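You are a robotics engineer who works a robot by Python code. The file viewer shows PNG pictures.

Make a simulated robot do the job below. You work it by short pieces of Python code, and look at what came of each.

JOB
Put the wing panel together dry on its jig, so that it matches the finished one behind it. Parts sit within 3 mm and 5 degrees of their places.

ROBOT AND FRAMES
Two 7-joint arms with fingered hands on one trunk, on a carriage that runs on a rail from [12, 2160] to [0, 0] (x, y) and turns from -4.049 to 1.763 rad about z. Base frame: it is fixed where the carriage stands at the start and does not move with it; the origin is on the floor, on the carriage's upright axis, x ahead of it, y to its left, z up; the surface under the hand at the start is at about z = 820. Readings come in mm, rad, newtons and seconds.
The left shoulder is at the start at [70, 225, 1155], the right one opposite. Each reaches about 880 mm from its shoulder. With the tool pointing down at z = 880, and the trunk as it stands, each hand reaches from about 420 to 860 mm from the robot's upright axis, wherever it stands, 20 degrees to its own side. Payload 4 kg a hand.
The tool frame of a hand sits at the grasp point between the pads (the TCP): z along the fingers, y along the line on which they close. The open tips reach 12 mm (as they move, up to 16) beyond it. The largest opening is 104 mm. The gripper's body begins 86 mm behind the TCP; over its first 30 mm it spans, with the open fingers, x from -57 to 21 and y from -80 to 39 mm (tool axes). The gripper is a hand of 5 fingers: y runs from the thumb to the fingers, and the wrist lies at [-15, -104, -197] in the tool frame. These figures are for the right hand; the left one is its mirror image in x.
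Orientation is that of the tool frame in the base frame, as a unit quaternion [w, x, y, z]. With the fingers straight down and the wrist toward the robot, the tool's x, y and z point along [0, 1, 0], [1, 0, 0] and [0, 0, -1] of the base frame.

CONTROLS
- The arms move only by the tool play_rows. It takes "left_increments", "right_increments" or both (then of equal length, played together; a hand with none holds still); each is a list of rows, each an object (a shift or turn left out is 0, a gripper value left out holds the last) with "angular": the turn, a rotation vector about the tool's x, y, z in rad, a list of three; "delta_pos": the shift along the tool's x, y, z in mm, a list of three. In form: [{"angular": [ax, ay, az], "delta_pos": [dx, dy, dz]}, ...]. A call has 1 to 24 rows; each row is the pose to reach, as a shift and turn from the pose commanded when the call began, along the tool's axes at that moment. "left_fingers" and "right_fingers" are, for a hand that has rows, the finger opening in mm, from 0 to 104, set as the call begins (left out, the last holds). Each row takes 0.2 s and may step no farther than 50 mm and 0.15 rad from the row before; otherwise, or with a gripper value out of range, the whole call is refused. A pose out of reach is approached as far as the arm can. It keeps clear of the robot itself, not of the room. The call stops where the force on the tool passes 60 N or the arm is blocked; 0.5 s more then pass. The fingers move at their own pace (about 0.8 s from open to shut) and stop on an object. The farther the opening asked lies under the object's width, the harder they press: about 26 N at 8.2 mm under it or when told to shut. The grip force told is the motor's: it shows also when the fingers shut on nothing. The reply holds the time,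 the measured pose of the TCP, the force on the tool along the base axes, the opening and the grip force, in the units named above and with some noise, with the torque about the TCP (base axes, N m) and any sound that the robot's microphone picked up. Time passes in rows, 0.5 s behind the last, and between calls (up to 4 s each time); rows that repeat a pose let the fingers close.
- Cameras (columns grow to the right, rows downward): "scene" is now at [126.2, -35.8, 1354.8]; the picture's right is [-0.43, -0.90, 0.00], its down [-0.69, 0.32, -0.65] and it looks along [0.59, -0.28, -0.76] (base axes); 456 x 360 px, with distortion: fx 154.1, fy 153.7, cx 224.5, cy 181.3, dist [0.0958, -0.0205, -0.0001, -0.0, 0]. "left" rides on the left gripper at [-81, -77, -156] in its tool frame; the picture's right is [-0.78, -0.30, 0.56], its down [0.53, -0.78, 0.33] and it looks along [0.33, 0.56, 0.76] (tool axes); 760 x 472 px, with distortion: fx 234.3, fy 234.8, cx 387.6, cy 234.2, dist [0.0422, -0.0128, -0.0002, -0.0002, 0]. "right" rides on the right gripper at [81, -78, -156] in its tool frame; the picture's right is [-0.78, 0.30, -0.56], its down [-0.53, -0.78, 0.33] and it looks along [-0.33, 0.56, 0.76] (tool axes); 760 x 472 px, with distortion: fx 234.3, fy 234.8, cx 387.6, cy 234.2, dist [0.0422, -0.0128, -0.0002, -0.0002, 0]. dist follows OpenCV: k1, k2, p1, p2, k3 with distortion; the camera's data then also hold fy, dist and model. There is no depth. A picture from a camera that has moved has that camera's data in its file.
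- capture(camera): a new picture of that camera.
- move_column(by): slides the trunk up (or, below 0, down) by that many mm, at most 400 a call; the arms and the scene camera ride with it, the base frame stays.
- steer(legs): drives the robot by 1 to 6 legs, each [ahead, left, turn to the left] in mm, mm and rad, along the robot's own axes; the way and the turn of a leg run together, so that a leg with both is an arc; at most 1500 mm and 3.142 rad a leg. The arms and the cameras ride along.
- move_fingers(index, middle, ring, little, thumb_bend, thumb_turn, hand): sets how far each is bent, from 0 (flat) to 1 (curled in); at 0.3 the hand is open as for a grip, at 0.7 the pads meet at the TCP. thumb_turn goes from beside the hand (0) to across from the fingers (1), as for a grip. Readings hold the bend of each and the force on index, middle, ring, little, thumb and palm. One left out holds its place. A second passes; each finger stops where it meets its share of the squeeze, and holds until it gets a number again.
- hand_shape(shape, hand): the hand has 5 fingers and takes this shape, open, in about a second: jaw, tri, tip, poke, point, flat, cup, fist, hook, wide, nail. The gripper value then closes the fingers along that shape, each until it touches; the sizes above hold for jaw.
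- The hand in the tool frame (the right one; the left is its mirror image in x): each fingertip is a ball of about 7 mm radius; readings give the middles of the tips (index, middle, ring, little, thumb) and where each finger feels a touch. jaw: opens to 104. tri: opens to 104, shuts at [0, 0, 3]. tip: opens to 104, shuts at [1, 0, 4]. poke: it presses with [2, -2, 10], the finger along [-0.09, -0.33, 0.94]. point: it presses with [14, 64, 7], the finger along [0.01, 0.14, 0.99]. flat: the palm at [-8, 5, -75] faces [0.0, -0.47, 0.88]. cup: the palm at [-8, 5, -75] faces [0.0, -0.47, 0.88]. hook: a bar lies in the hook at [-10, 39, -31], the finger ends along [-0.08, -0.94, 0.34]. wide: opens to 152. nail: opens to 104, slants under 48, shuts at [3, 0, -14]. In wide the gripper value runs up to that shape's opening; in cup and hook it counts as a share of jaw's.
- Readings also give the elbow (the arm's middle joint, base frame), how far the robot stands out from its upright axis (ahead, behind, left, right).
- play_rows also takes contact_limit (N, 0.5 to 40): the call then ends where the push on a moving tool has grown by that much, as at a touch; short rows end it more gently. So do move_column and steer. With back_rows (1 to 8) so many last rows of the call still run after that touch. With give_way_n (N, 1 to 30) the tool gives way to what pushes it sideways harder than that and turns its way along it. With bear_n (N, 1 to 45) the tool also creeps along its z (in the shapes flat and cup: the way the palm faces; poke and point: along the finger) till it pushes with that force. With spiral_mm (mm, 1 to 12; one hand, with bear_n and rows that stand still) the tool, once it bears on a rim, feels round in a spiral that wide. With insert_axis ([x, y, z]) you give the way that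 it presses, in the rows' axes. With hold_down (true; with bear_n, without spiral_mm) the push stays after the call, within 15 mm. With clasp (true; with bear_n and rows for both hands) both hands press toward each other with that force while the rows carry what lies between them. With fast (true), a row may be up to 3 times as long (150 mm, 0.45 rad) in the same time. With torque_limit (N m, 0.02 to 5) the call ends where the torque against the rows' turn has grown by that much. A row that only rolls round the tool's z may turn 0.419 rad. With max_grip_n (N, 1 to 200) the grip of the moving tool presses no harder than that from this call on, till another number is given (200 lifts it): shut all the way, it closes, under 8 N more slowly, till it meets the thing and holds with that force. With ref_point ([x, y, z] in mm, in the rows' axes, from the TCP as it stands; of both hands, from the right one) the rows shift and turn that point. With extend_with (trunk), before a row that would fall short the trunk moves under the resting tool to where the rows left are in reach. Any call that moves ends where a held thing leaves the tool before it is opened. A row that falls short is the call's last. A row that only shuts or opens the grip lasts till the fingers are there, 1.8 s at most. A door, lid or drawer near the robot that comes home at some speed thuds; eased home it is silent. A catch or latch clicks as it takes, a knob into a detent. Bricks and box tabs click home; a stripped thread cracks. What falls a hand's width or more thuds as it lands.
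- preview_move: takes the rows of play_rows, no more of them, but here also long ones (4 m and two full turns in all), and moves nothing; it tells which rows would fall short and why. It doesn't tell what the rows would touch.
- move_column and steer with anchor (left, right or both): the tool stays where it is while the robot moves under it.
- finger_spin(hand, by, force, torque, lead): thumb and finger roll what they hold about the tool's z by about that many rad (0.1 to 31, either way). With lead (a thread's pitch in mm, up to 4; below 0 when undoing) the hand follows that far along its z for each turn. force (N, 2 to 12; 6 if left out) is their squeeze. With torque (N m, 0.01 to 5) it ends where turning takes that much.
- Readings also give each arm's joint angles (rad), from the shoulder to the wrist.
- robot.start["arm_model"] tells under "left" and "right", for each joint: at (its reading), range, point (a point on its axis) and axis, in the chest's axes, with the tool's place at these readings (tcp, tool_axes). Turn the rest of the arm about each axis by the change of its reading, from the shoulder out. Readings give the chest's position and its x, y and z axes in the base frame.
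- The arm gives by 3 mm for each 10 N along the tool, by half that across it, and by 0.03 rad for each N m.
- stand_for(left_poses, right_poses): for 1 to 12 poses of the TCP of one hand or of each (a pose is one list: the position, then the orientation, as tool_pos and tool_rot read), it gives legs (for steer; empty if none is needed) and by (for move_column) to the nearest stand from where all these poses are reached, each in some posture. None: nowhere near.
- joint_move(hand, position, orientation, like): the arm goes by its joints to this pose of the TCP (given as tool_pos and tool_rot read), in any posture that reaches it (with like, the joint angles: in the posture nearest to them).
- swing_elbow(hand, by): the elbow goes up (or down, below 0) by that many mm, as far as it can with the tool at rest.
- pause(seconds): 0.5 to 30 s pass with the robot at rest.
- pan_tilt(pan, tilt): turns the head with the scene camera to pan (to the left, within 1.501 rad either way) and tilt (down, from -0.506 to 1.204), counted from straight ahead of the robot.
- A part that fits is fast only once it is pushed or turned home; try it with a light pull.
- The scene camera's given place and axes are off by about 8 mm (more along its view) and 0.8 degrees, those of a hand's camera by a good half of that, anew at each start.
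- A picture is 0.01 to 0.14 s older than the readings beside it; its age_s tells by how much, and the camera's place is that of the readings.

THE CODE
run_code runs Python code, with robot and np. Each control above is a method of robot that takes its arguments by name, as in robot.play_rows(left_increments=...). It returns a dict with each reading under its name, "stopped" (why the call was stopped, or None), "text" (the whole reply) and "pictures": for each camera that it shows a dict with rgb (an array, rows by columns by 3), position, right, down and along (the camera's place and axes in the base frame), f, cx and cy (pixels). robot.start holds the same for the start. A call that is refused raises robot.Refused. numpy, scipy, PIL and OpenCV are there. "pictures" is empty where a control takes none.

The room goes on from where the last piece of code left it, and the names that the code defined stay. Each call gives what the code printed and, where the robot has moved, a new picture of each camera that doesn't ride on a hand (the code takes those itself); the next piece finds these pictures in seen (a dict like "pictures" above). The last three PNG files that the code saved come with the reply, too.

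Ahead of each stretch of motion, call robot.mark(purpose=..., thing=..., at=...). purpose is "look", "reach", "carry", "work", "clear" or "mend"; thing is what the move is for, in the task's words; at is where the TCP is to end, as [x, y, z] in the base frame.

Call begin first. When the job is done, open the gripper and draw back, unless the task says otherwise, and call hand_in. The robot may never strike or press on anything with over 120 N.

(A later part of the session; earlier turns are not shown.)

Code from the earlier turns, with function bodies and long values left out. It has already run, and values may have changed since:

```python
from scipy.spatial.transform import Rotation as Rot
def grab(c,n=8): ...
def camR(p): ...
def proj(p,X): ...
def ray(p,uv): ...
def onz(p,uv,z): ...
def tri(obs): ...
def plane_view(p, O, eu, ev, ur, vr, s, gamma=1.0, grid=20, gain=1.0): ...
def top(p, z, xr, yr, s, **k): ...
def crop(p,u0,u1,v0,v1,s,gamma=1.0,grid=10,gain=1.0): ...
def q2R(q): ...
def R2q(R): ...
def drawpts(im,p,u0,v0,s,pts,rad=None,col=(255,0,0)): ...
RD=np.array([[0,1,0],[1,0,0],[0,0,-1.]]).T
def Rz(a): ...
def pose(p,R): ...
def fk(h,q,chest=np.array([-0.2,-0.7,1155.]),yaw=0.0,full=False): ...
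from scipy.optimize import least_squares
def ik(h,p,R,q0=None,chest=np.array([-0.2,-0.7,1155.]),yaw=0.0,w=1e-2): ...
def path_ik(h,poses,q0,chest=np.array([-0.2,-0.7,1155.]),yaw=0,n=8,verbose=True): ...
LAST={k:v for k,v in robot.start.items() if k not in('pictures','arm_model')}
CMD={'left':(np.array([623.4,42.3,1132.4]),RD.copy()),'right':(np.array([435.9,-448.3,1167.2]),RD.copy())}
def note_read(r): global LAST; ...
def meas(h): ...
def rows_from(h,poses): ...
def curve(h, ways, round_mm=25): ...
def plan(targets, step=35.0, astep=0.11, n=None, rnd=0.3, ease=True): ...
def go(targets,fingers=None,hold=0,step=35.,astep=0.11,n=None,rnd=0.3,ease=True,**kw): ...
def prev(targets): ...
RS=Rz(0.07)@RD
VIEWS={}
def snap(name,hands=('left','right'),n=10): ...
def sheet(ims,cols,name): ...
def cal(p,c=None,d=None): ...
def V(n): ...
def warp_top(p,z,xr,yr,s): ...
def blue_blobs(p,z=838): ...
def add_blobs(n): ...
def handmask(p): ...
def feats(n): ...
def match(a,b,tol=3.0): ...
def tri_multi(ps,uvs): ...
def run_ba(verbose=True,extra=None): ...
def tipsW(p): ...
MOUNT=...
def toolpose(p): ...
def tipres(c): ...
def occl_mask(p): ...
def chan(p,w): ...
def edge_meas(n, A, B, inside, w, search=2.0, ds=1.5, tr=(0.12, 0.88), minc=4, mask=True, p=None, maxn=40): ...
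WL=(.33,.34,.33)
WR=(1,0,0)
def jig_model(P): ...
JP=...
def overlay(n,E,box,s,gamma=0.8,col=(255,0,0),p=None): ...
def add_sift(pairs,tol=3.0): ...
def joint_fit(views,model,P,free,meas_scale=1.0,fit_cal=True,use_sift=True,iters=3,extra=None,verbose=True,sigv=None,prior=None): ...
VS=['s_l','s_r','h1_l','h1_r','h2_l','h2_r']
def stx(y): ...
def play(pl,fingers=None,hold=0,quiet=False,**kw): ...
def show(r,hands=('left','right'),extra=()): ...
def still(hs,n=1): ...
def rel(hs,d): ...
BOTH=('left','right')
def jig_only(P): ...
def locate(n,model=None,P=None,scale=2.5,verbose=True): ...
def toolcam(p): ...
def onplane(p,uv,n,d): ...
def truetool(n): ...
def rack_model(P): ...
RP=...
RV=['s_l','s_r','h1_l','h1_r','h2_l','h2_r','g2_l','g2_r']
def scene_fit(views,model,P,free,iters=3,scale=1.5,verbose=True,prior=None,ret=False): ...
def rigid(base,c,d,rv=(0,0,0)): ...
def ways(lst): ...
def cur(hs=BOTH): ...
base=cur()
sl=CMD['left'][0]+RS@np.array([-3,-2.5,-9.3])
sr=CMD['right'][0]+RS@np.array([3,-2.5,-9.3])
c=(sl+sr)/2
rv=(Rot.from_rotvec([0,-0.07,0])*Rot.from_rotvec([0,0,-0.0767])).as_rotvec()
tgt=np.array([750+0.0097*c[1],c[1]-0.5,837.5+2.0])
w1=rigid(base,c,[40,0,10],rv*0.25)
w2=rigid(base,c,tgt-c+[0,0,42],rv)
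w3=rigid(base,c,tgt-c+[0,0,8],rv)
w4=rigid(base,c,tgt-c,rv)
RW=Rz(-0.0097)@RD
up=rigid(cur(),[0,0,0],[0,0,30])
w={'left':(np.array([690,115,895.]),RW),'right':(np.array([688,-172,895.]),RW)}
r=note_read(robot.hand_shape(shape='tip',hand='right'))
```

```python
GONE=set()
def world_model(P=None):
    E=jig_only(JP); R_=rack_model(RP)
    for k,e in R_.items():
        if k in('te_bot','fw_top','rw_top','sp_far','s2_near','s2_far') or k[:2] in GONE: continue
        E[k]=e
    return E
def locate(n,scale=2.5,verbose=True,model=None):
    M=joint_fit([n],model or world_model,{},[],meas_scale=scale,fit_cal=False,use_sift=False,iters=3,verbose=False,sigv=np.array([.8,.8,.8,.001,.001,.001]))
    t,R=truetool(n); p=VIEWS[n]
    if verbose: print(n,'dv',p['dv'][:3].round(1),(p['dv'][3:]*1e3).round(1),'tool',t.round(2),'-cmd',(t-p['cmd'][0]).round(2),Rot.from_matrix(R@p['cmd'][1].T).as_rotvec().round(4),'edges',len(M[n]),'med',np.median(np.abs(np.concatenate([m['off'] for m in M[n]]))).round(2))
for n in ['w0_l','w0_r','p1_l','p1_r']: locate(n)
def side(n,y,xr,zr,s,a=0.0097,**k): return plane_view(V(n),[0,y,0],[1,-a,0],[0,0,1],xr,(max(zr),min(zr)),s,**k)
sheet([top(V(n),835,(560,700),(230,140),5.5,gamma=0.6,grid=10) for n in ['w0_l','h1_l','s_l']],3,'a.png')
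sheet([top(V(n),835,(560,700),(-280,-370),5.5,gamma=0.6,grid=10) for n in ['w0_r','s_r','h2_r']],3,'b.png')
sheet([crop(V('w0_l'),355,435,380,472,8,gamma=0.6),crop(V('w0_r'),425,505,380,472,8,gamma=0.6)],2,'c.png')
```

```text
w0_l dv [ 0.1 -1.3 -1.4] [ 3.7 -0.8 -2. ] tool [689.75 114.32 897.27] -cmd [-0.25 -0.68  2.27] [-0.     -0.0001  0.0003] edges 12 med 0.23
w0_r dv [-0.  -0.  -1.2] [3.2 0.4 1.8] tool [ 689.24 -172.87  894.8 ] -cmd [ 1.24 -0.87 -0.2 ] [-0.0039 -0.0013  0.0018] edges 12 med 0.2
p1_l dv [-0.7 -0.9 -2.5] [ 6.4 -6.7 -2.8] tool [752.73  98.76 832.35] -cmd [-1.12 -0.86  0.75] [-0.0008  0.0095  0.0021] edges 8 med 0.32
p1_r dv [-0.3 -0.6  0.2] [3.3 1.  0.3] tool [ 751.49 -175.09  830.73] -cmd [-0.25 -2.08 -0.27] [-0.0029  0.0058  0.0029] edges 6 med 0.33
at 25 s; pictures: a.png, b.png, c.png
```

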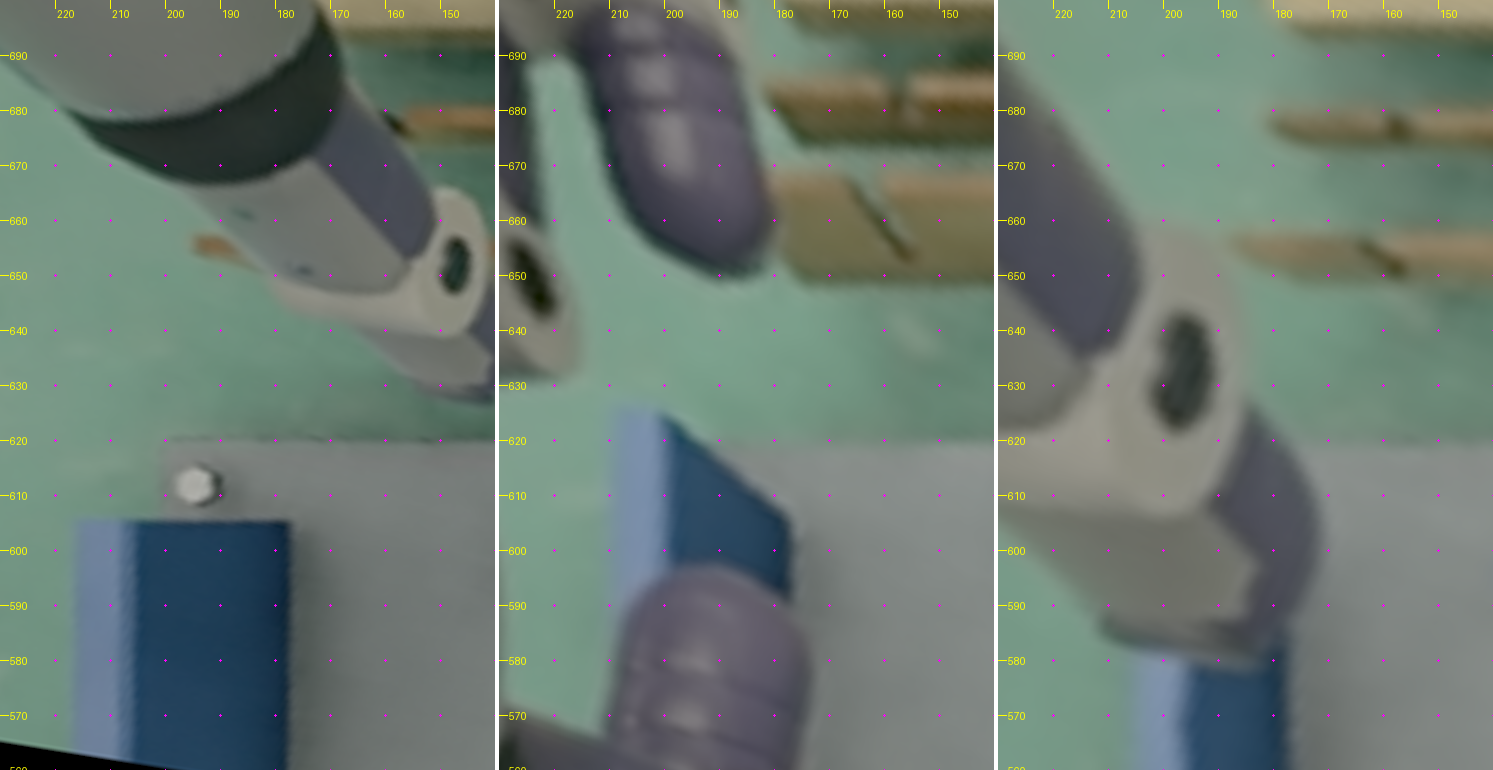

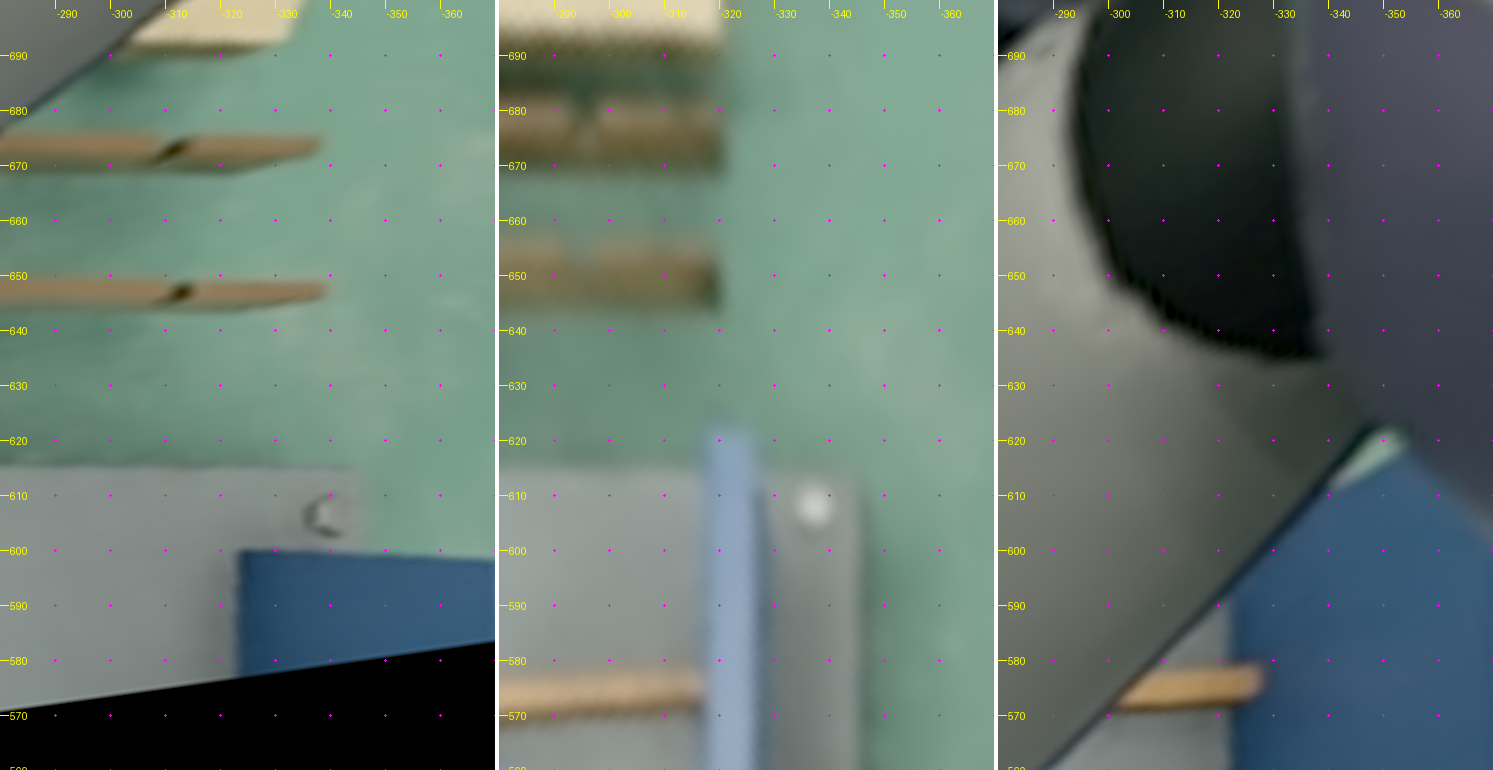

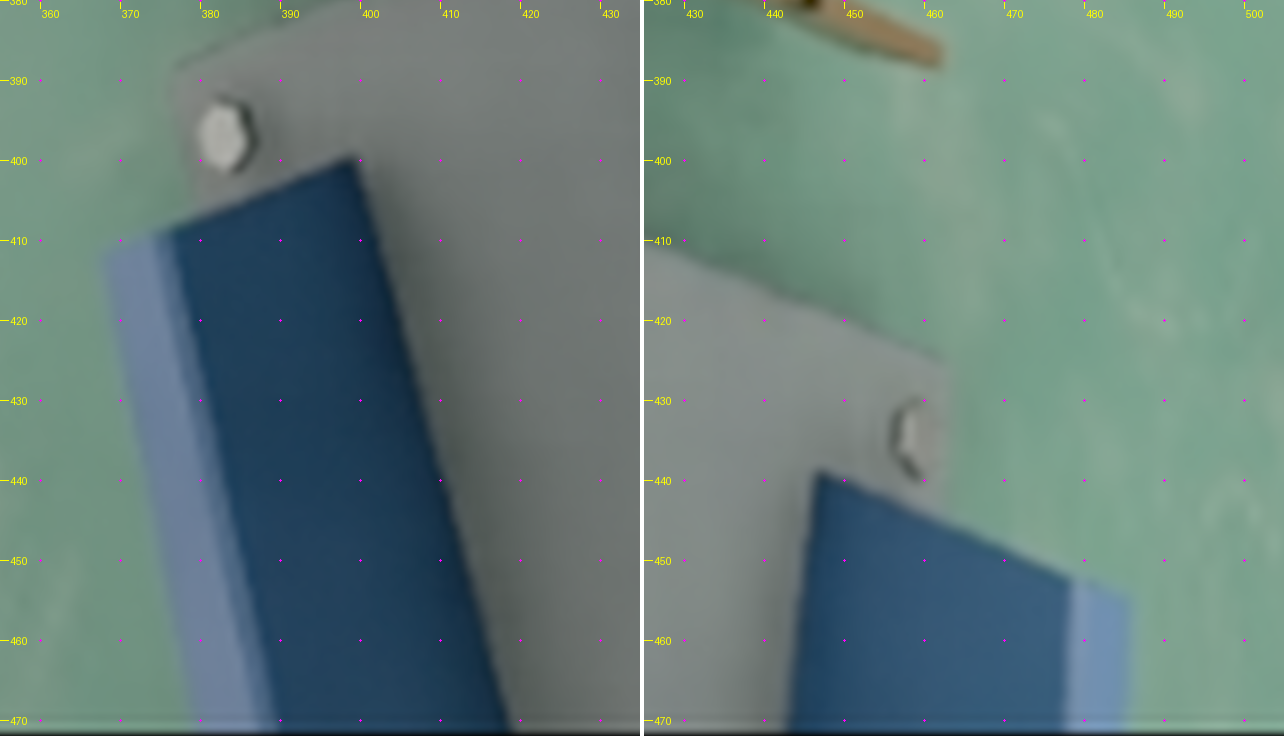

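```python
WP=dict(wl=177.5,wr=-322.5,wz=873.,wt=8.,wc=1.5,wx1=603.,fw_r=176.5,fw_t=-322.,rw_r=176.5,rw_t=-322.,fwt=3.,rwt=3.,s2w=5.,bw2=23.)
ALLP={**JP,**RP,**WP}
def full_model(P,gone=()):
    E=jig_only(P); a=P['a_B']; z0=P['z0']
    def wy(y0,x): return y0-a*(x-500)
    for nm,y0,sg in(('wl',P['wl'],1),('wr',P['wr'],-1)):
        def L(y,z): return np.array([370,wy(y,370),z]),np.array([595,wy(y,595),z])
        E[nm+'_bot']=(*L(y0,z0),np.array([0,-sg,0.]),(1,0,0),2.0,{n for n in VIEWS if n!='s_r' or nm=='wl'})
        E[nm+'_ch']=(*L(y0,P['wz']-P['wc']),np.array([0,0,1.]),(1,0,0),2.0,{n for n in VIEWS if n!='s_r' or nm=='wl'})
        E[nm+'_out']=(*L(y0+sg*P['wt'],P['wz']),np.array([0,-sg,0.]),(0,-.8,1),2.0,{n for n in VIEWS if n!='s_r'})
        x1=P['wx1']+a*y0
        E[nm+'_end']=(np.array([x1,wy(y0,x1),z0+3]),np.array([x1,wy(y0,x1),P['wz']-5]),np.array([1.,0,0]),(1,0,0),2.0,{n for n in VIEWS if n!='s_r'})
    def hl(name,x,a,z,b,y0,y1,ins,w,s=2.0,vs=None): E[name]=(np.array([x+a*y0,y0,z+b*y0]),np.array([x+a*y1,y1,z+b*y1]),np.array(ins,float),w,s,vs)
    zr=P['zr']
    for i,bw in(('1',P['bw']),('2',P['bw2'])):
        for sg in(1,-1):
            for j,(x0,x1) in enumerate([(731,746),(755,769),(778,792)]):
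                y=P['by'+i]+sg*bw/2
                E[f'bar{i}{sg}{j}']=(np.array([x0,y-a*(x0-750),zr]),np.array([x1,y-a*(x1-750),zr]),np.array([0,-sg,0.]),(0.8,-0.5,0.7),1.5)
    if 's2' not in gone:
        hl('s2_far',P['s2']+P['s2w']/2,P['a_s2'],zr+5,0,-300,165,(-1,0,0),(1,-.7,0),1.5)
        hl('s2_near',P['s2']-P['s2w']/2,P['a_s2'],zr+5,0,-300,165,(1,0,0),WR,1.5)
    near={n for n in VIEWS if not n.startswith('s_')}
    if 'fw' not in gone:
        t=P['fwt']/2
        hl('fw_bot',P['fw']-1.5,P['a_fw'],zr,0,-200,55,(0,0,1),(1,-.8,-.3),1.5,{n for n in VIEWS if VIEWS[n]['position'][0]<560})
        hl('fw_top',P['fw']-t,P['a_fw'],P['fwz'],P['a_fwz'],-300,165,(1,0,0),(1,-0.8,0),1.5,near)
        hl('fw_topb',P['fw']+t,P['a_fw'],P['fwz'],P['a_fwz'],-300,165,(-1,0,0),(1,-.8,0),1.5,near)
    if 'rw' not in gone:
        t=P['rwt']/2
        hl('rw_top',P['rw']-t,P['a_rw'],P['rwz'],P['a_rwz'],-300,165,(1,0,0),(1,-0.8,0),1.5,near)
        hl('rw_topb',P['rw']+t,P['a_rw'],P['rwz'],P['a_rwz'],-300,165,(-1,0,0),(1,-.8,0),1.5,near)
    for w in('fw','rw'):
        if w in gone: continue
        for e,sg in(('r',1),('t',-1)):
            y=P[w+'_'+e]; x=P[w]+P['a_'+w]*y; zt=P[w+'z']+P['a_'+w+'z']*y
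            E[w+'_end'+e]=(np.array([x-1.5,y,zr]),np.array([x-1.5,y,zt]),np.array([0,-sg,0.]),(1,-1,0),1.5,{'h1_l','h1_r','s_l','s_r'})
            E[w+'_endT'+e]=(np.array([x-1.2,y,zt]),np.array([x+1.2,y,zt]),np.array([0,-sg,0.]),(1,-1,0),2.0,{'w0_r','w1_r','w1_l'})
    if 'le' not in gone: hl('le_far',P['le1'],P['a_le1'],P['lez'],P['a_lez'],-300,165,(-1,0,0),WL,1.5)
    if 'te' not in gone:
        hl('te_near',P['te0'],P['a_te'],P['tez'],P['a_tez'],-300,165,(1,0,0),WL,1.5)
        hl('te_far',P['te1'],P['a_te'],P['tez1'],0,-300,165,(-1,0,0),(1,-.5,0),1.5)
    return E
for n in ['w0_l','w0_r','p1_l','p1_r']: VIEWS[n]['dv']=np.zeros(6)
VS2=VS+['g1_l','g1_r','g2_l','g2_r','w0_l','w0_r','p1_l','p1_r']
freeA=[k for k in ALLP if not k.startswith(('LE_r','LE_m')) and k not in('a_L','Wb','sp','a_sp','spw','spz','wc')]
import time; t0=time.time()
def ex(c,dv,Q):
    r=[]
    for n in VS2:
        p=VIEWS[n]; t,R=toolpose(cal(p,np.zeros(6),dv[n])); r.append((t-p['tool'][0])/0.8)
    r.append([(Q['z0']-835)/0.4,(Q['st_z']-Q['z0']-5)/0.15])
    return np.concatenate(r)
M=joint_fit(VS2,full_model,ALLP,freeA,meas_scale=1.5,iters=3,extra=ex,use_sift=True); print(time.time()-t0)
```

```text
CAL [ 0.4787 -0.1064 -8.7846  0.0121 -0.0029  0.0035] [ 0.3606  5.5173  5.1934  0.001  -0.0047 -0.0024] 
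 sd [0.4433 0.3361 0.6949 0.001  0.0009 0.0012 0.4295 0.398  0.7189 0.001  0.0008 0.0012]
tips [ 0.8 -0.3 -0.5  0.3  0.5  0.1  1.1 -0.2 -0.1 -0.3 -0.5 -0.3 -0.1  0.3]
s_l dv [ 0.43 -0.15  1.36] [-0.6  1.8  0. ] n 1902 med px 0.09
s_r dv [0.35 0.11 0.23] [-0.8 -1.2  1. ] n 1533 med px 0.13
h1_l dv [ 0.22 -0.83  0.47] [-0.9 -0.3  0.1] n 2416 med px 0.11
h1_r dv [-0.44  0.14  0.06] [ 0.3  0.1 -1.7] n 2422 med px 0.14
h2_l dv [-0.39  0.77 -0.58] [ 0.3 -0.6  0.9] n 1916 med px 0.08
h2_r dv [ 0.24 -0.16 -0.15] [1.5 1.6 0.2] n 2069 med px 0.11
g1_l dv [ 0.05  0.65 -1.5 ] [ 0.4  0.6 -0.1] n 1527 med px 0.09
g1_r dv [0.33 0.67 0.02] [-0.5 -0.9 -0.1] n 1634 med px 0.09
g2_l dv [-1.05 -0.43 -0.42] [-0.9 -0.3 -0.1] n 1620 med px 0.1
g2_r dv [ 0.04  0.9  -0.23] [-0.2 -0.8 -0.2] n 1772 med px 0.12
w0_l dv [-0.12 -0.29 -0.23] [ 1.2 -0.1 -0.7] n 1203 med px 0.1
w0_r dv [ 0.28 -0.58 -0.85] [2.2 2.2 1.2] n 1243 med px 0.07
p1_l dv [-0.15  0.32 -1.47] [1.  0.1 0.1] n 777 med px 0.19
p1_r dv [-0.4  -0.93  0.35] [-1.3 -0.1 -0.8] n 732 med px 0.14
{'zb': (843.38, 0.63), 'z0': (834.38, 0.63), 'Lb': (20.1, 0.03), 'a_F': (0.0064, 0.0026), 'a_R': (0.0614, 0.0028), 'a_T': (0.0985, 0.0048), 'a_B': (0.0066, 0.0014), 'back': (618.52, 0.52), 'st': (552.44, 0.51), 'a_S': (-0.0697, 0.0015), 'st_w': (4.96, 0.04), 'st_z': (839.61, 0.64), 'Fa_rx': (434.48, 0.53), 'Fa_ry': (127.66, 0.57), 'Fb_rx': (445.75, 0.53), 'Fb_ry': (127.7, 0.56), 'Fa_mx': (432.96, 0.51), 'Fa_my': (-71.76, 0.52), 'Fb_mx': (444.34, 0.51), 'Fb_my': (-71.82, 0.51), 'Fb_tx': (442.99, 0.63), 'Fb_ty': (-271.19, 0.59), 'Ra_rx': (512.21, 0.53), 'Ra_ry': (127.55, 0.52), 'Rb_rx': (523.36, 0.53), 'Rb_ry': (126.86, 0.52), 'Ra_mx': (499.11, 0.5), 'Ra_my': (-71.79, 0.46), 'Rb_mx': (510.47, 0.5), 'Rb_my': (-72.5, 0.45), 'Ra_tx': (486.4, 0.63), 'Ra_ty':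 (-270.96, 0.55), 'Rb_tx': (497.62, 0.63), 'Rb_ty': (-271.63, 0.54), 'TE_rx': (594.23, 0.54), 'TE_ry': (124.21, 0.48), 'TE_mx': (574.25, 0.52), 'TE_my': (-75.25, 0.41), 'Fa_tx': (431.85, 0.64), 'Fa_ty': (-271.03, 0.61), 'TE_tx': (554.38, 0.65), 'TE_ty': (-274.56, 0.51), 'LE_tx': (382.54, 0.64), 'LE_ty': (-271.56, 0.65), 'zr': (835.33, 0.63), 'by1': (75.66, 0.46), 'by2': (-222.6, 0.45), 'bw': (23.2, 0.06), 's2': (773.71, 0.62), 'a_s2': (0.0069, 0.0015), 'fw': (648.06, 0.53), 'a_fw': (0.0064, 0.0015), 'fwz': (858.04, 0.62), 'a_fwz': (0.0249, 0.0006), 'rw': (673.01, 0.54), 'a_rw': (0.0065, 0.0015), 'rwz': (849.2, 0.62), 'a_rwz': (0.0007, 0.0006), 'le1': (703.85, 0.57), 'a_le1': (0.0062, 0.0016), 'lez': (853.93, 0.63), 'a_lez': (0.015, 0.001), 'te0': (798.77, 0.67), 'a_te': (0.0071, 0.0016), 'tez': (843.97, 0.64), 'a_tez': (0.0077, 0.0007), 'te1': (822.45, 0.7), 'tez1': (837.76, 0.65), 'wl': (178.21, 0.56), 'wr': (-322.48, 0.58), 'wz': (872.76, 0.61), 'wt': (7.67, 0.07), 'wx1': (604.13, 0.51), 'fw_r': (175.44, 0.55), 'fw_t': (-321.57, 0.56), 'rw_r': (175.38, 0.57), 'rw_t': (-322.0, 0.55), 'fwt': (3.15, 0.03), 'rwt': (3.33, 0.03), 's2w': (5.45, 0.06), 'bw2': (23.06, 0.1)}
182.74942445755005
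at 25 s; pictures: none, as the robot has not moved
```

```python
A=ALLP
def world_model(P=None): return full_model(ALLP,GONE)
RW=Rz(-0.0066)@RD
def fwx(y): return A['fw']+A['a_fw']*y
robot.mark(purpose='reach',thing='front web',at=[fwx(127),127,859])
r=go({'left':[([fwx(127),127,879],RW)],'right':[([fwx(-173),-173,873],RW)]},fingers={'left':11,'right':11},step=10)
snap('w1')
for n in ['w1_l','w1_r']: locate(n); print(VIEWS[n]['tips'][[0,4]])
ims=[]
for n,box in [('w1_l',(320,470,190,360)),('w1_r',(300,450,190,360))]:
    p=V(n); im=crop(p,*box,5,gamma=0.7); t,R=truetool(n); drawpts(im,p,box[0],box[2],5,(VIEWS[n]['tips']@R.T+t)[[0,4]],7); ims.append(im)
sheet(ims,2,'a.png')
```

```text
t 26.5 stopped: None
  left [647.7, 128.3, 878.6] cmd [648.9 127.  879. ] rot [-0.003 -0.003 -0.002] F [-0.6, 0.7, -0.5] T [0.02, 0.0, -0.01] gap 16.3 grip 5.1 ff [0.0, 0.1, 0.0, 0.0, 0.0, 0.1]
  right [646.6, -174.6, 872.2] cmd [ 647. -173.  873.] rot [-0.    -0.003 -0.002] F [0.4, 0.0, 0.0] T [0.0, -0.01, 0.05] gap 17.3 grip 4.9 ff [0.0, 0.0, 0.1, 0.0, 0.0, 0.0]
w1 left cam in tool [ -81.6  -77.5 -155.2] cam-cmd [ -79.7  -79.2 -154.8] [0.6702 0.6774 2.5058]
w1 right cam in tool [  83.4  -76.6 -156.1] cam-cmd [  81.9  -77.2 -155.1] [ 0.6792 -0.6733 -2.5072]
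w1_l dv [-0.6 -0.5 -0.6] [ 1.3  0.9 -0.9] tool [648.47 127.69 879.08] -cmd [-0.4   0.69  0.08] [-0.0003 -0.004  -0.0023] edges 24 med 0.11
[[ -1.1   9.4   3. ]
 [  0.5 -16.4   1.5]]
w1_r dv [ 0.5  1.  -0.1] [-1.2  1.9 -0.1] tool [ 647.57 -173.69  872.6 ] -cmd [ 0.61 -0.69 -0.4 ] [-0.0021 -0.0038 -0.0008] edges 26 med 0.16
[[  0.5   9.8   3.3]
 [  1.  -16.3   3.5]]
at 27 s; pictures: scene, a.png
```

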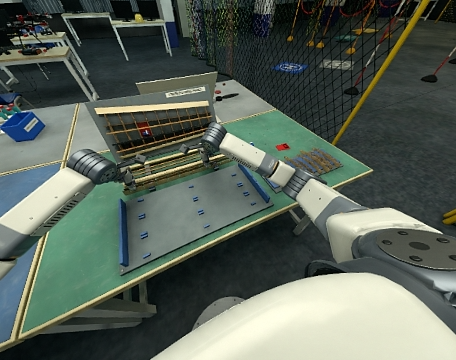

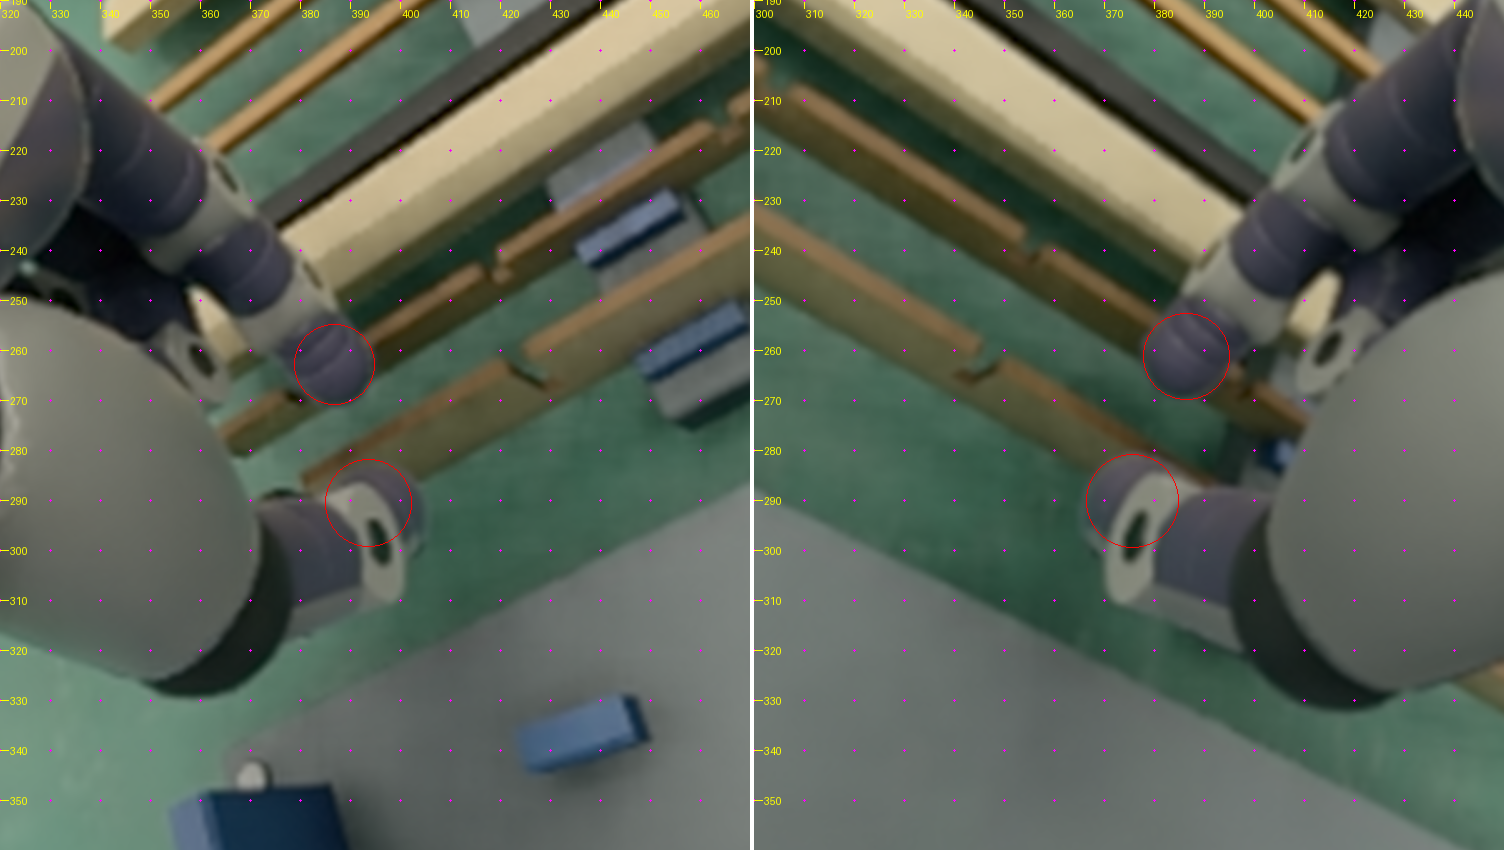

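```python
gl=np.array([fwx(127)+0.7,126.5,859.]); gr=np.array([fwx(-173)+0.2,-173,852.])
r=go({'left':[(gl,RW)],'right':[(gr,RW)]},step=7)
print(LAST['left_fingertips'][0],LAST['left_fingertips'][4],LAST['right_fingertips'][0],LAST['right_fingertips'][4])
robot.mark(purpose='carry',thing='front web',at=[441,128,858])
r=play(still(BOTH,3),fingers={'left':0,'right':0},max_grip_n=7.5)
print(LAST['left_fingertips'][0],LAST['left_fingertips'][4],LAST['right_fingertips'][0],LAST['right_fingertips'][4])
snap('w2')
for n in ['w2_l','w2_r']: locate(n)
E=world_model()
sheet([overlay('w2_l',E,(320,520,170,340),4),overlay('w2_r',E,(250,450,170,340),4)],2,'a.png')
```

```text
t 28.0 stopped: None
  left [649.7, 127.5, 858.2] cmd [649.6 126.5 859. ] rot [-0.001 -0.001 -0.002] F [0.0, -0.2, -0.5] T [0.02, -0.02, 0.01] gap 10.8 grip 0.1 ff [0.0, 0.1, 0.1, 0.1, 0.1, 0.0]
  right [647.8, -173.0, 853.3] cmd [ 647.2 -173.   852. ] rot [-0.    -0.003 -0.002] F [-0.1, -0.4, 0.0] T [-0.01, -0.01, -0.02] gap 11.7 grip 0.0 ff [0.0, 0.0, 0.0, 0.0, 0.0, 0.0]
[-0.6, 12.1, 4.0] [0.0, -14.2, 3.1] [0.8, 12.2, 4.4] [1.1, -15.2, 3.3]
t 29.9 stopped: None
  left [649.9, 127.7, 858.2] cmd [649.6 126.5 859. ] rot [-0.003 -0.003 -0.002] F [-0.2, 1.4, 0.4] T [0.01, -0.03, 0.0] gap 0.0 grip 7.7 ff [6.4, 0.0, 0.0, 0.0, 6.4, 0.0]
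  right [648.3, -173.2, 853.1] cmd [ 647.2 -173.   852. ] rot [-0.    -0.003 -0.002] F [2.2, -1.0, -0.1] T [-0.04, -0.03, -0.02] gap 0.1 grip 7.0 ff [8.4, 0.0, 0.1, 0.1, 6.2, 0.1]
  * left_mean force [0.16, 0.25, 0.02]
  * left_touch [[-1.6, 0.5, 4.0], None, None, None, [-0.2, -3.2, 2.2]]
  * right_mean force [1.37, 0.15, 0.21]
  * right_touch [[0.9, 0.6, 4.2], None, None, None, [0.3, -2.1, 4.1]]
[-2.0, 5.6, 3.9] [-0.1, -8.4, 3.4] [0.7, 5.4, 4.0] [-0.4, -7.4, 3.0]
w2 left cam in tool [ -80.2  -77.7 -155.6] cam-cmd [ -78.4  -78.  -154.8] [0.6742 0.6779 2.5062]
w2 right cam in tool [  82.   -77.7 -154.5] cam-cmd [  82.   -76.8 -155.4] [ 0.6784 -0.6756 -2.5052]
w2_l dv [ 0.3 -1.5 -0.8] [ 2.2 -2.1 -1.7] tool [650.55 127.36 858.96] -cmd [ 0.98  0.86 -0.04] [ 0.0002 -0.0026 -0.0015] edges 24 med 0.19
w2_r dv [ 0.8  0.1 -1.1] [ 2.   2.9 -1.7] tool [ 648.11 -172.96  852.97] -cmd [0.96 0.04 0.97] [-0.0012 -0.0028 -0.0015] edges 22 med 0.24
at 30 s; pictures: scene, a.png
```

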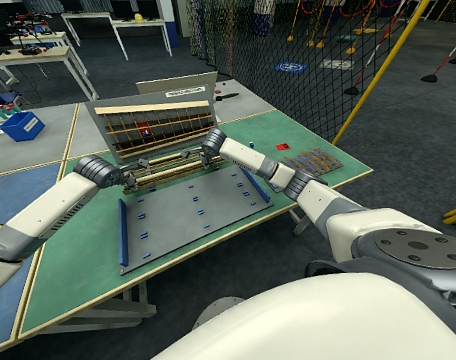

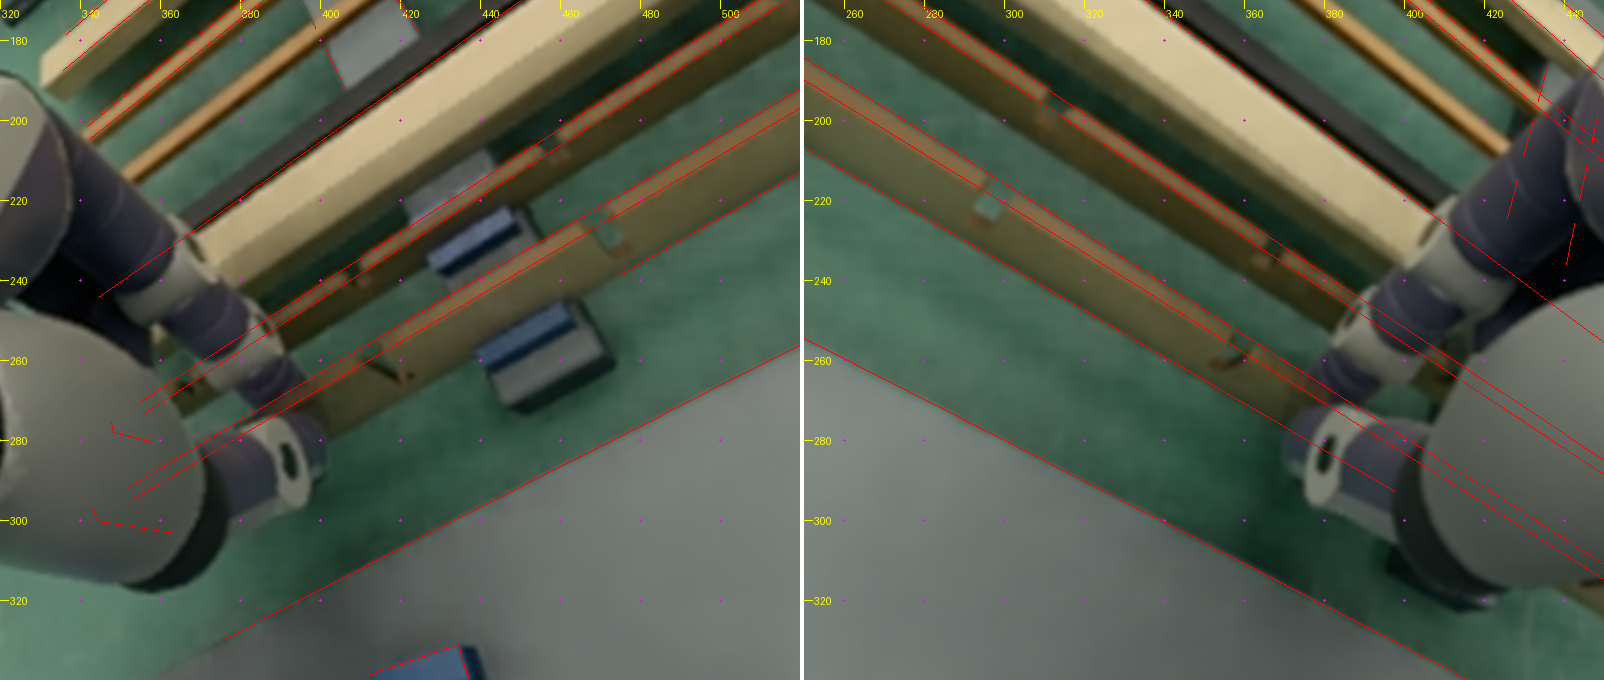

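```python
base=cur(); d=np.array([438.65-fwx(-73.1)+0.0,1.35,0]); print(d)
w1=rigid(base,[0,0,0],[0,0,30]); w2=rigid(base,[0,0,0],[-25,0.3,54]); w3=rigid(base,[0,0,0],d+[25,0,54]); w4=rigid(base,[0,0,0],d+[0,0,45])
GRIP_FW=base
r=go(ways([w1,w2,w3,w4]),step=24)
GONE.add('fw')
snap('w3')
for n in ['w3_l','w3_r']: locate(n)
for h in 'lr':
    p=VIEWS['w3_'+h]; crop(p,0,760,0,472,2,gamma=0.8,grid=50).save(h+'.png')
```

```text
[-208.94469922    1.35          0.        ]
t 33.4 stopped: None
  left [441.3, 129.8, 904.7] cmd [440.6 127.8 904. ] rot [0.001 0.001 0.001] F [-0.2, -0.2, -0.8] T [-0.01, -0.03, -0.02] gap 0.9 grip 7.5 ff [6.7, 0.1, 0.0, 0.0, 6.6, 0.0]
  right [440.0, -171.6, 897.1] cmd [ 438.2 -171.6  897. ] rot [-0.    -0.003 -0.002] F [-0.5, 0.1, -0.2] T [-0.03, 0.01, -0.02] gap 0.1 grip 8.0 ff [7.4, 0.0, 0.0, 0.0, 7.3, 0.0]
  * left_touch [[-2.3, -0.5, 4.1], None, None, None, [-0.8, -1.8, 1.8]]
  * right_touch [[1.3, -0.1, 4.3], None, None, None, [-0.1, -2.6, 2.2]]
w3 left cam in tool [ -81.5  -77.7 -156.8] cam-cmd [ -79.9  -76.7 -157.5] [0.6757 0.6694 2.5082]
w3 right cam in tool [  81.7  -77.5 -155.2] cam-cmd [  82.   -76.  -155.1] [ 0.6782 -0.6747 -2.5057]
w3_l dv [ 0.7 -0.3  1. ] [-2.5  0.9 -0.9] tool [442.7  128.75 904.92] -cmd [2.08 0.9  0.92] [ 0.0028 -0.0025 -0.0002] edges 49 med 0.24
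w3_r dv [-0.1  0.  -0.6] [ 0.4 -2.7 -1.2] tool [ 440.56 -171.74  897.36] -cmd [ 2.35 -0.09  0.36] [-0.0052 -0.0062 -0.0024] edges 36 med 0.25
at 33 s; pictures: scene, l.png, r.png
```

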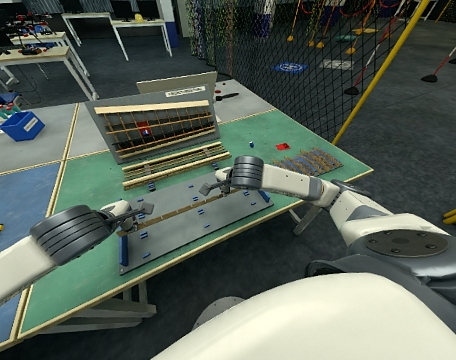

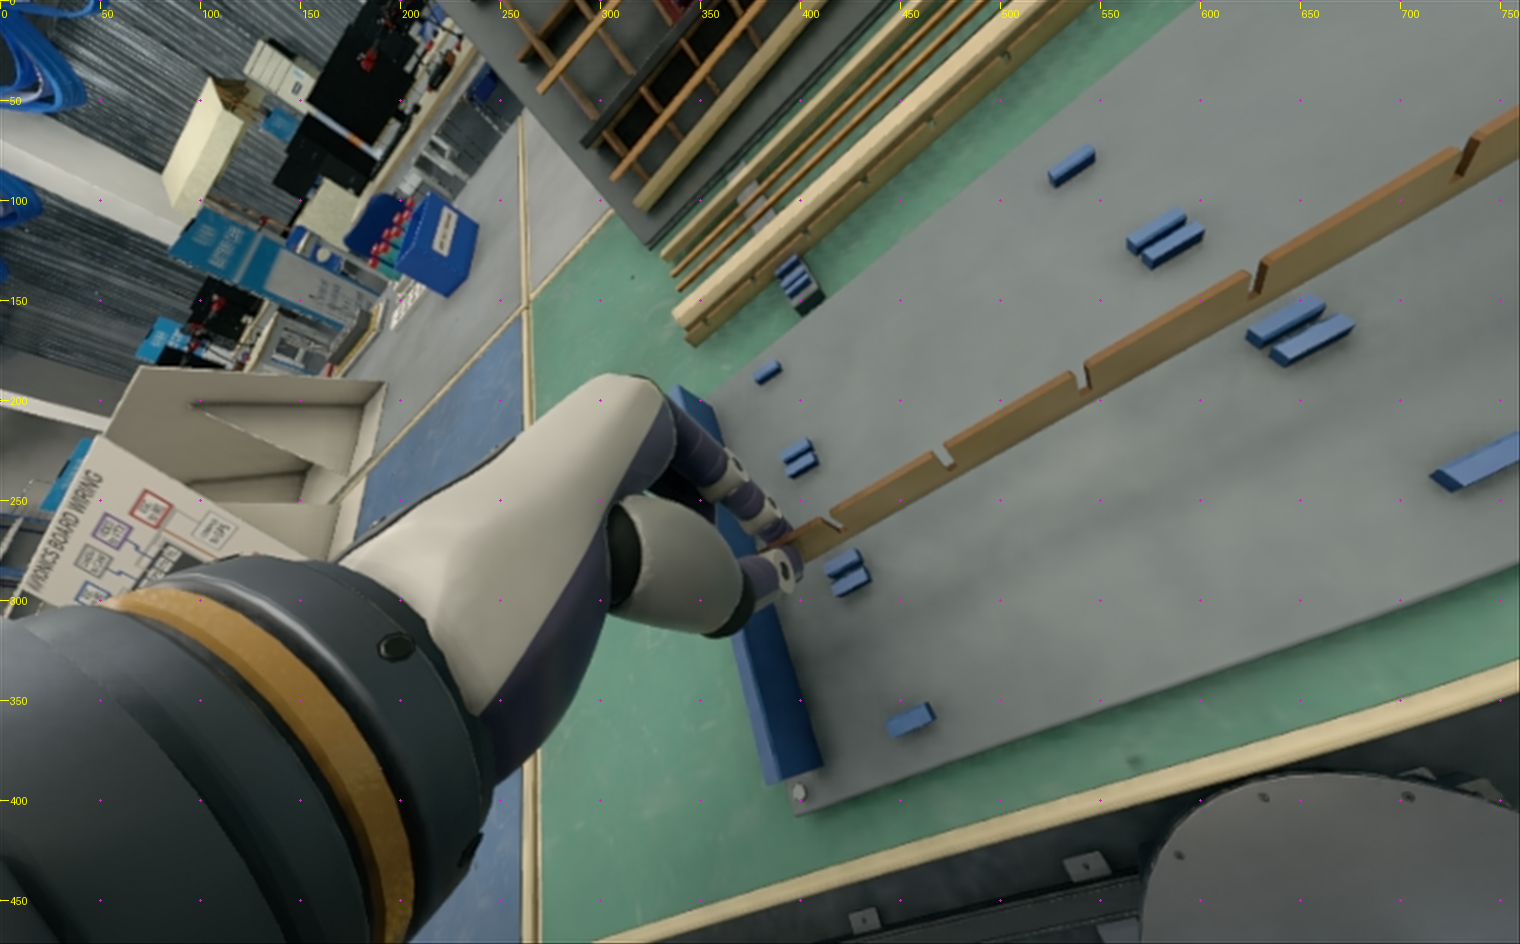

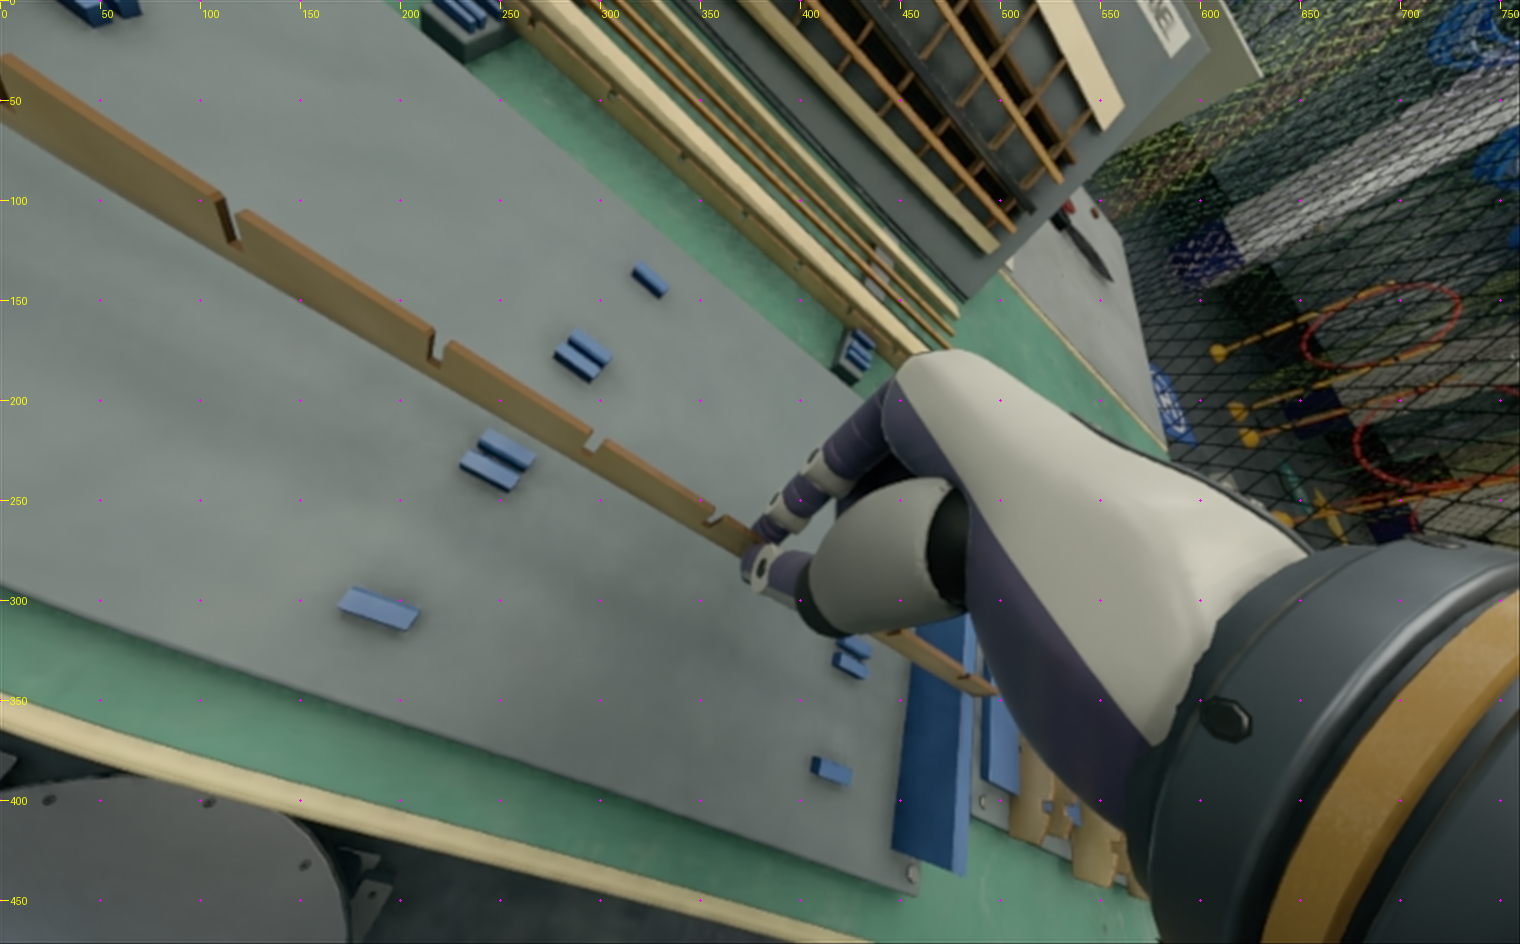

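```python
def jig_world(P):
    E=full_model(P,('fw','rw','le','te','s2'))
    E={k:e for k,e in E.items() if not k.startswith(('bar','st_'))}
    a=P['a_B']; x=P['front']
    E['front']=(np.array([x-300*a,-300,P['z0']]),np.array([x+170*a,170,P['z0']]),np.array([1.,0,0]),(1,-1.2,0.6),2.0,{n for n in VIEWS if VIEWS[n]['position'][0]>352})
    return E
A['front']=346.5; A['a_L']=-0.026; A['LE_rx'],A['LE_ry']=372.3,128.6; A['LE_mx'],A['LE_my']=377.4,-71.4
snap('w4')
print(VIEWS['w4_l']['position']-VIEWS['w3_l']['position'],VIEWS['w4_r']['position']-VIEWS['w3_r']['position'])
JV=['s_l','s_r','h1_l','h1_r','h2_l','h2_r','g2_l','g2_r','w4_l','w4_r']
fr=[k for k in A if k[:3] in('Fa_','Fb_','Ra_','Rb_','TE_','LE_')]+['front','back','a_L','wl','wr','wz','wx1']
def ex2(c,dv,Q):
    return np.concatenate([(toolpose(cal(VIEWS[n],np.zeros(6),dv[n]))[0]-VIEWS[n]['tool'][0])/0.8 for n in JV])
t0=time.time(); M=joint_fit(JV,jig_world,A,fr,meas_scale=2.5,iters=3,fit_cal=False,use_sift=False,extra=ex2); print(time.time()-t0)
for n in ['w4_l','w4_r']:
    t,R=truetool(n); print(n,t.round(2),(t-VIEWS[n]['cmd'][0]).round(2))
```

```text
w4 left cam in tool [ -81.5  -77.7 -156.8] cam-cmd [ -79.9  -76.7 -157.5] [0.6757 0.6694 2.5082]
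w4 right cam in tool [  81.7  -77.5 -155.2] cam-cmd [  82.   -76.  -155.1] [ 0.6782 -0.6747 -2.5057]
[0. 0. 0.] [0. 0. 0.]
s_l dv [-0.27 -0.07  1.11] [-0.4  1.1  0.8] n 624 med px 0.09
s_r dv [ 1.13  0.02 -0.02] [ 0.1 -0.4  1. ] n 384 med px 0.05
h1_l dv [ 0.32 -0.9   0.25] [ 0.3  0.4 -0.1] n 623 med px 0.09
h1_r dv [-0.44  0.33 -0.14] [ 0.   0.3 -1.9] n 677 med px 0.07
h2_l dv [-0.32  0.76 -0.73] [ 1.5 -0.1  0.7] n 529 med px 0.06
h2_r dv [ 0.16  0.01 -0.36] [1.3 1.6 0.1] n 635 med px 0.07
g2_l dv [-1.08 -0.38 -0.54] [ 0.3 -0.2 -0. ] n 492 med px 0.08
g2_r dv [ 0.06  0.93 -0.34] [ 0.2 -0.2 -0. ] n 598 med px 0.07
w4_l dv [ 0.27 -0.22  0.7 ] [-1.  -0.3 -1.1] n 449 med px 0.08
w4_r dv [ 0.64  0.05 -0.91] [ 1.6  0.7 -0.8] n 521 med px 0.1
{'Fa_rx': (434.08, 0.22), 'Fa_ry': (127.83, 0.25), 'Fb_rx': (445.39, 0.22), 'Fb_ry': (127.87, 0.25), 'Fa_mx': (432.72, 0.22), 'Fa_my': (-71.71, 0.22), 'Fb_mx': (444.11, 0.22), 'Fb_my': (-71.78, 0.22), 'Fb_tx': (442.76, 0.23), 'Fb_ty': (-271.21, 0.28), 'Ra_rx': (511.81, 0.24), 'Ra_ry': (127.79, 0.26), 'Rb_rx': (523.12, 0.24), 'Rb_ry': (127.12, 0.26), 'Ra_mx': (498.91, 0.22), 'Ra_my': (-71.71, 0.22), 'Rb_mx': (510.28, 0.22), 'Rb_my': (-72.43, 0.22), 'Ra_tx': (486.21, 0.22), 'Ra_ty': (-270.98, 0.26), 'Rb_tx': (497.44, 0.23), 'Rb_ty': (-271.69, 0.27), 'TE_rx': (594.06, 0.25), 'TE_ry': (124.45, 0.27), 'TE_mx': (574.08, 0.23), 'TE_my': (-75.12, 0.22), 'Fa_tx': (431.57, 0.26), 'Fa_ty': (-271.2, 0.31), 'TE_tx': (554.3, 0.26), 'TE_ty': (-274.88, 0.29), 'LE_tx': (382.23, 0.23), 'LE_ty': (-271.62, 0.28), 'LE_mx': (375.62, 0.22), 'LE_my': (-72.09, 0.22), 'LE_rx': (372.77, 19.98), 'LE_ry': (127.42, 0.86), 'front': (349.57, 0.23), 'back': (618.22, 0.24), 'a_L': (-0.0399, 0.0078), 'wl': (178.44, 0.27), 'wr': (-322.44, 0.3), 'wz': (872.74, 0.06), 'wx1':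 (604.04, 0.28)}
24.34281015396118
w4_l [442.3  128.97 905.13] [1.68 1.12 1.13]
w4_r [ 440.19 -171.83  897.65] [ 1.98 -0.18  0.65]
at 33 s; pictures: none, as the robot has not moved
```

```python
A['LE_rx']=369.0; A['a_L']=-0.033
def world_model(P=None): return jig_world(ALLP)
def web_frame(P):
    ey=np.array([P['a_x'],1,P['a_z']]); ey/=np.linalg.norm(ey)
    ez=np.array([P['a_roll'],0,1.]); ez-=ey*(ez@ey); ez/=np.linalg.norm(ez); ex=np.cross(ey,ez)
    return np.array([P['x'],P['y'],P['z']]),ex,ey,ez   # origin: middle of the bottom edge
def web_model(P):
    O,ex,ey,ez=web_frame(P); E={}; t=P['t']/2; h=lambda u:P['h']+P['a_h']*u
    W=(1,0,-1)
    for i in range(11):
        u0=min(P['L']/2-1,(225-50*(i-1))*P['sc']-5); u1=max(-P['L']/2+1,(225-50*i)*P['sc']+5)
        E[f'bot{i}']=(O-ex*t+ey*u0,O-ex*t+ey*u1,ez,W,1.5)
        E[f'topb{i}']=(O+ex*t+ey*u0+ez*h(u0),O+ex*t+ey*u1+ez*h(u1),-ex,W,1.5)
        E[f'topf{i}']=(O-ex*t+ey*u0+ez*h(u0),O-ex*t+ey*u1+ez*h(u1),ex,(1,-.5,0),1.2)
    for i in range(10):
        u=(225-50*i)*P['sc']
        for sg in(1,-1):
            uu=u+sg*P['sw']/2
            E[f'slot{i}{sg}']=(O-ex*t+ey*uu+ez*(P['sb']+0.5),O-ex*t+ey*uu+ez*(h(u)-1.5),ey*sg,(1,0,-0.6),1.5)
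    for sg in(1,-1):
        uu=sg*P['L']/2
        E[f'end{sg}']=(O-ex*t+ey*uu+ez*0.5,O-ex*t+ey*uu+ez*h(uu),-ey*sg,W,1.5)
    return E
FW=dict(x=440.2,y=-71.5,z=880.5,a_x=0.0066,a_z=0.,a_roll=0.,t=3.,h=20.9,a_h=0.0249,L=497.5,sc=1.0,sw=3.7,sb=8.)
scene_fit(['w4_l','w4_r'],web_model,FW,['x','y','z','a_x','a_z','a_roll','sw'],scale=2.5,iters=4)
E=web_model(FW); E.update(jig_world(A))
overlay('w4_l',E,(380,760,40,320),4).save('a.png'); overlay('w4_r',E,(100,520,80,380),3.7).save('b.png')
```

```text
{'x': (437.93, 0.03), 'y': (-71.95, 0.03), 'z': (881.0, 0.07), 'a_x': (0.0066, 0.0004), 'a_z': (0.0092, 0.0009), 'a_roll': (0.0509, 0.0015), 'sw': (3.78, 0.07)}
at 33 s; pictures: a.png, b.png
```

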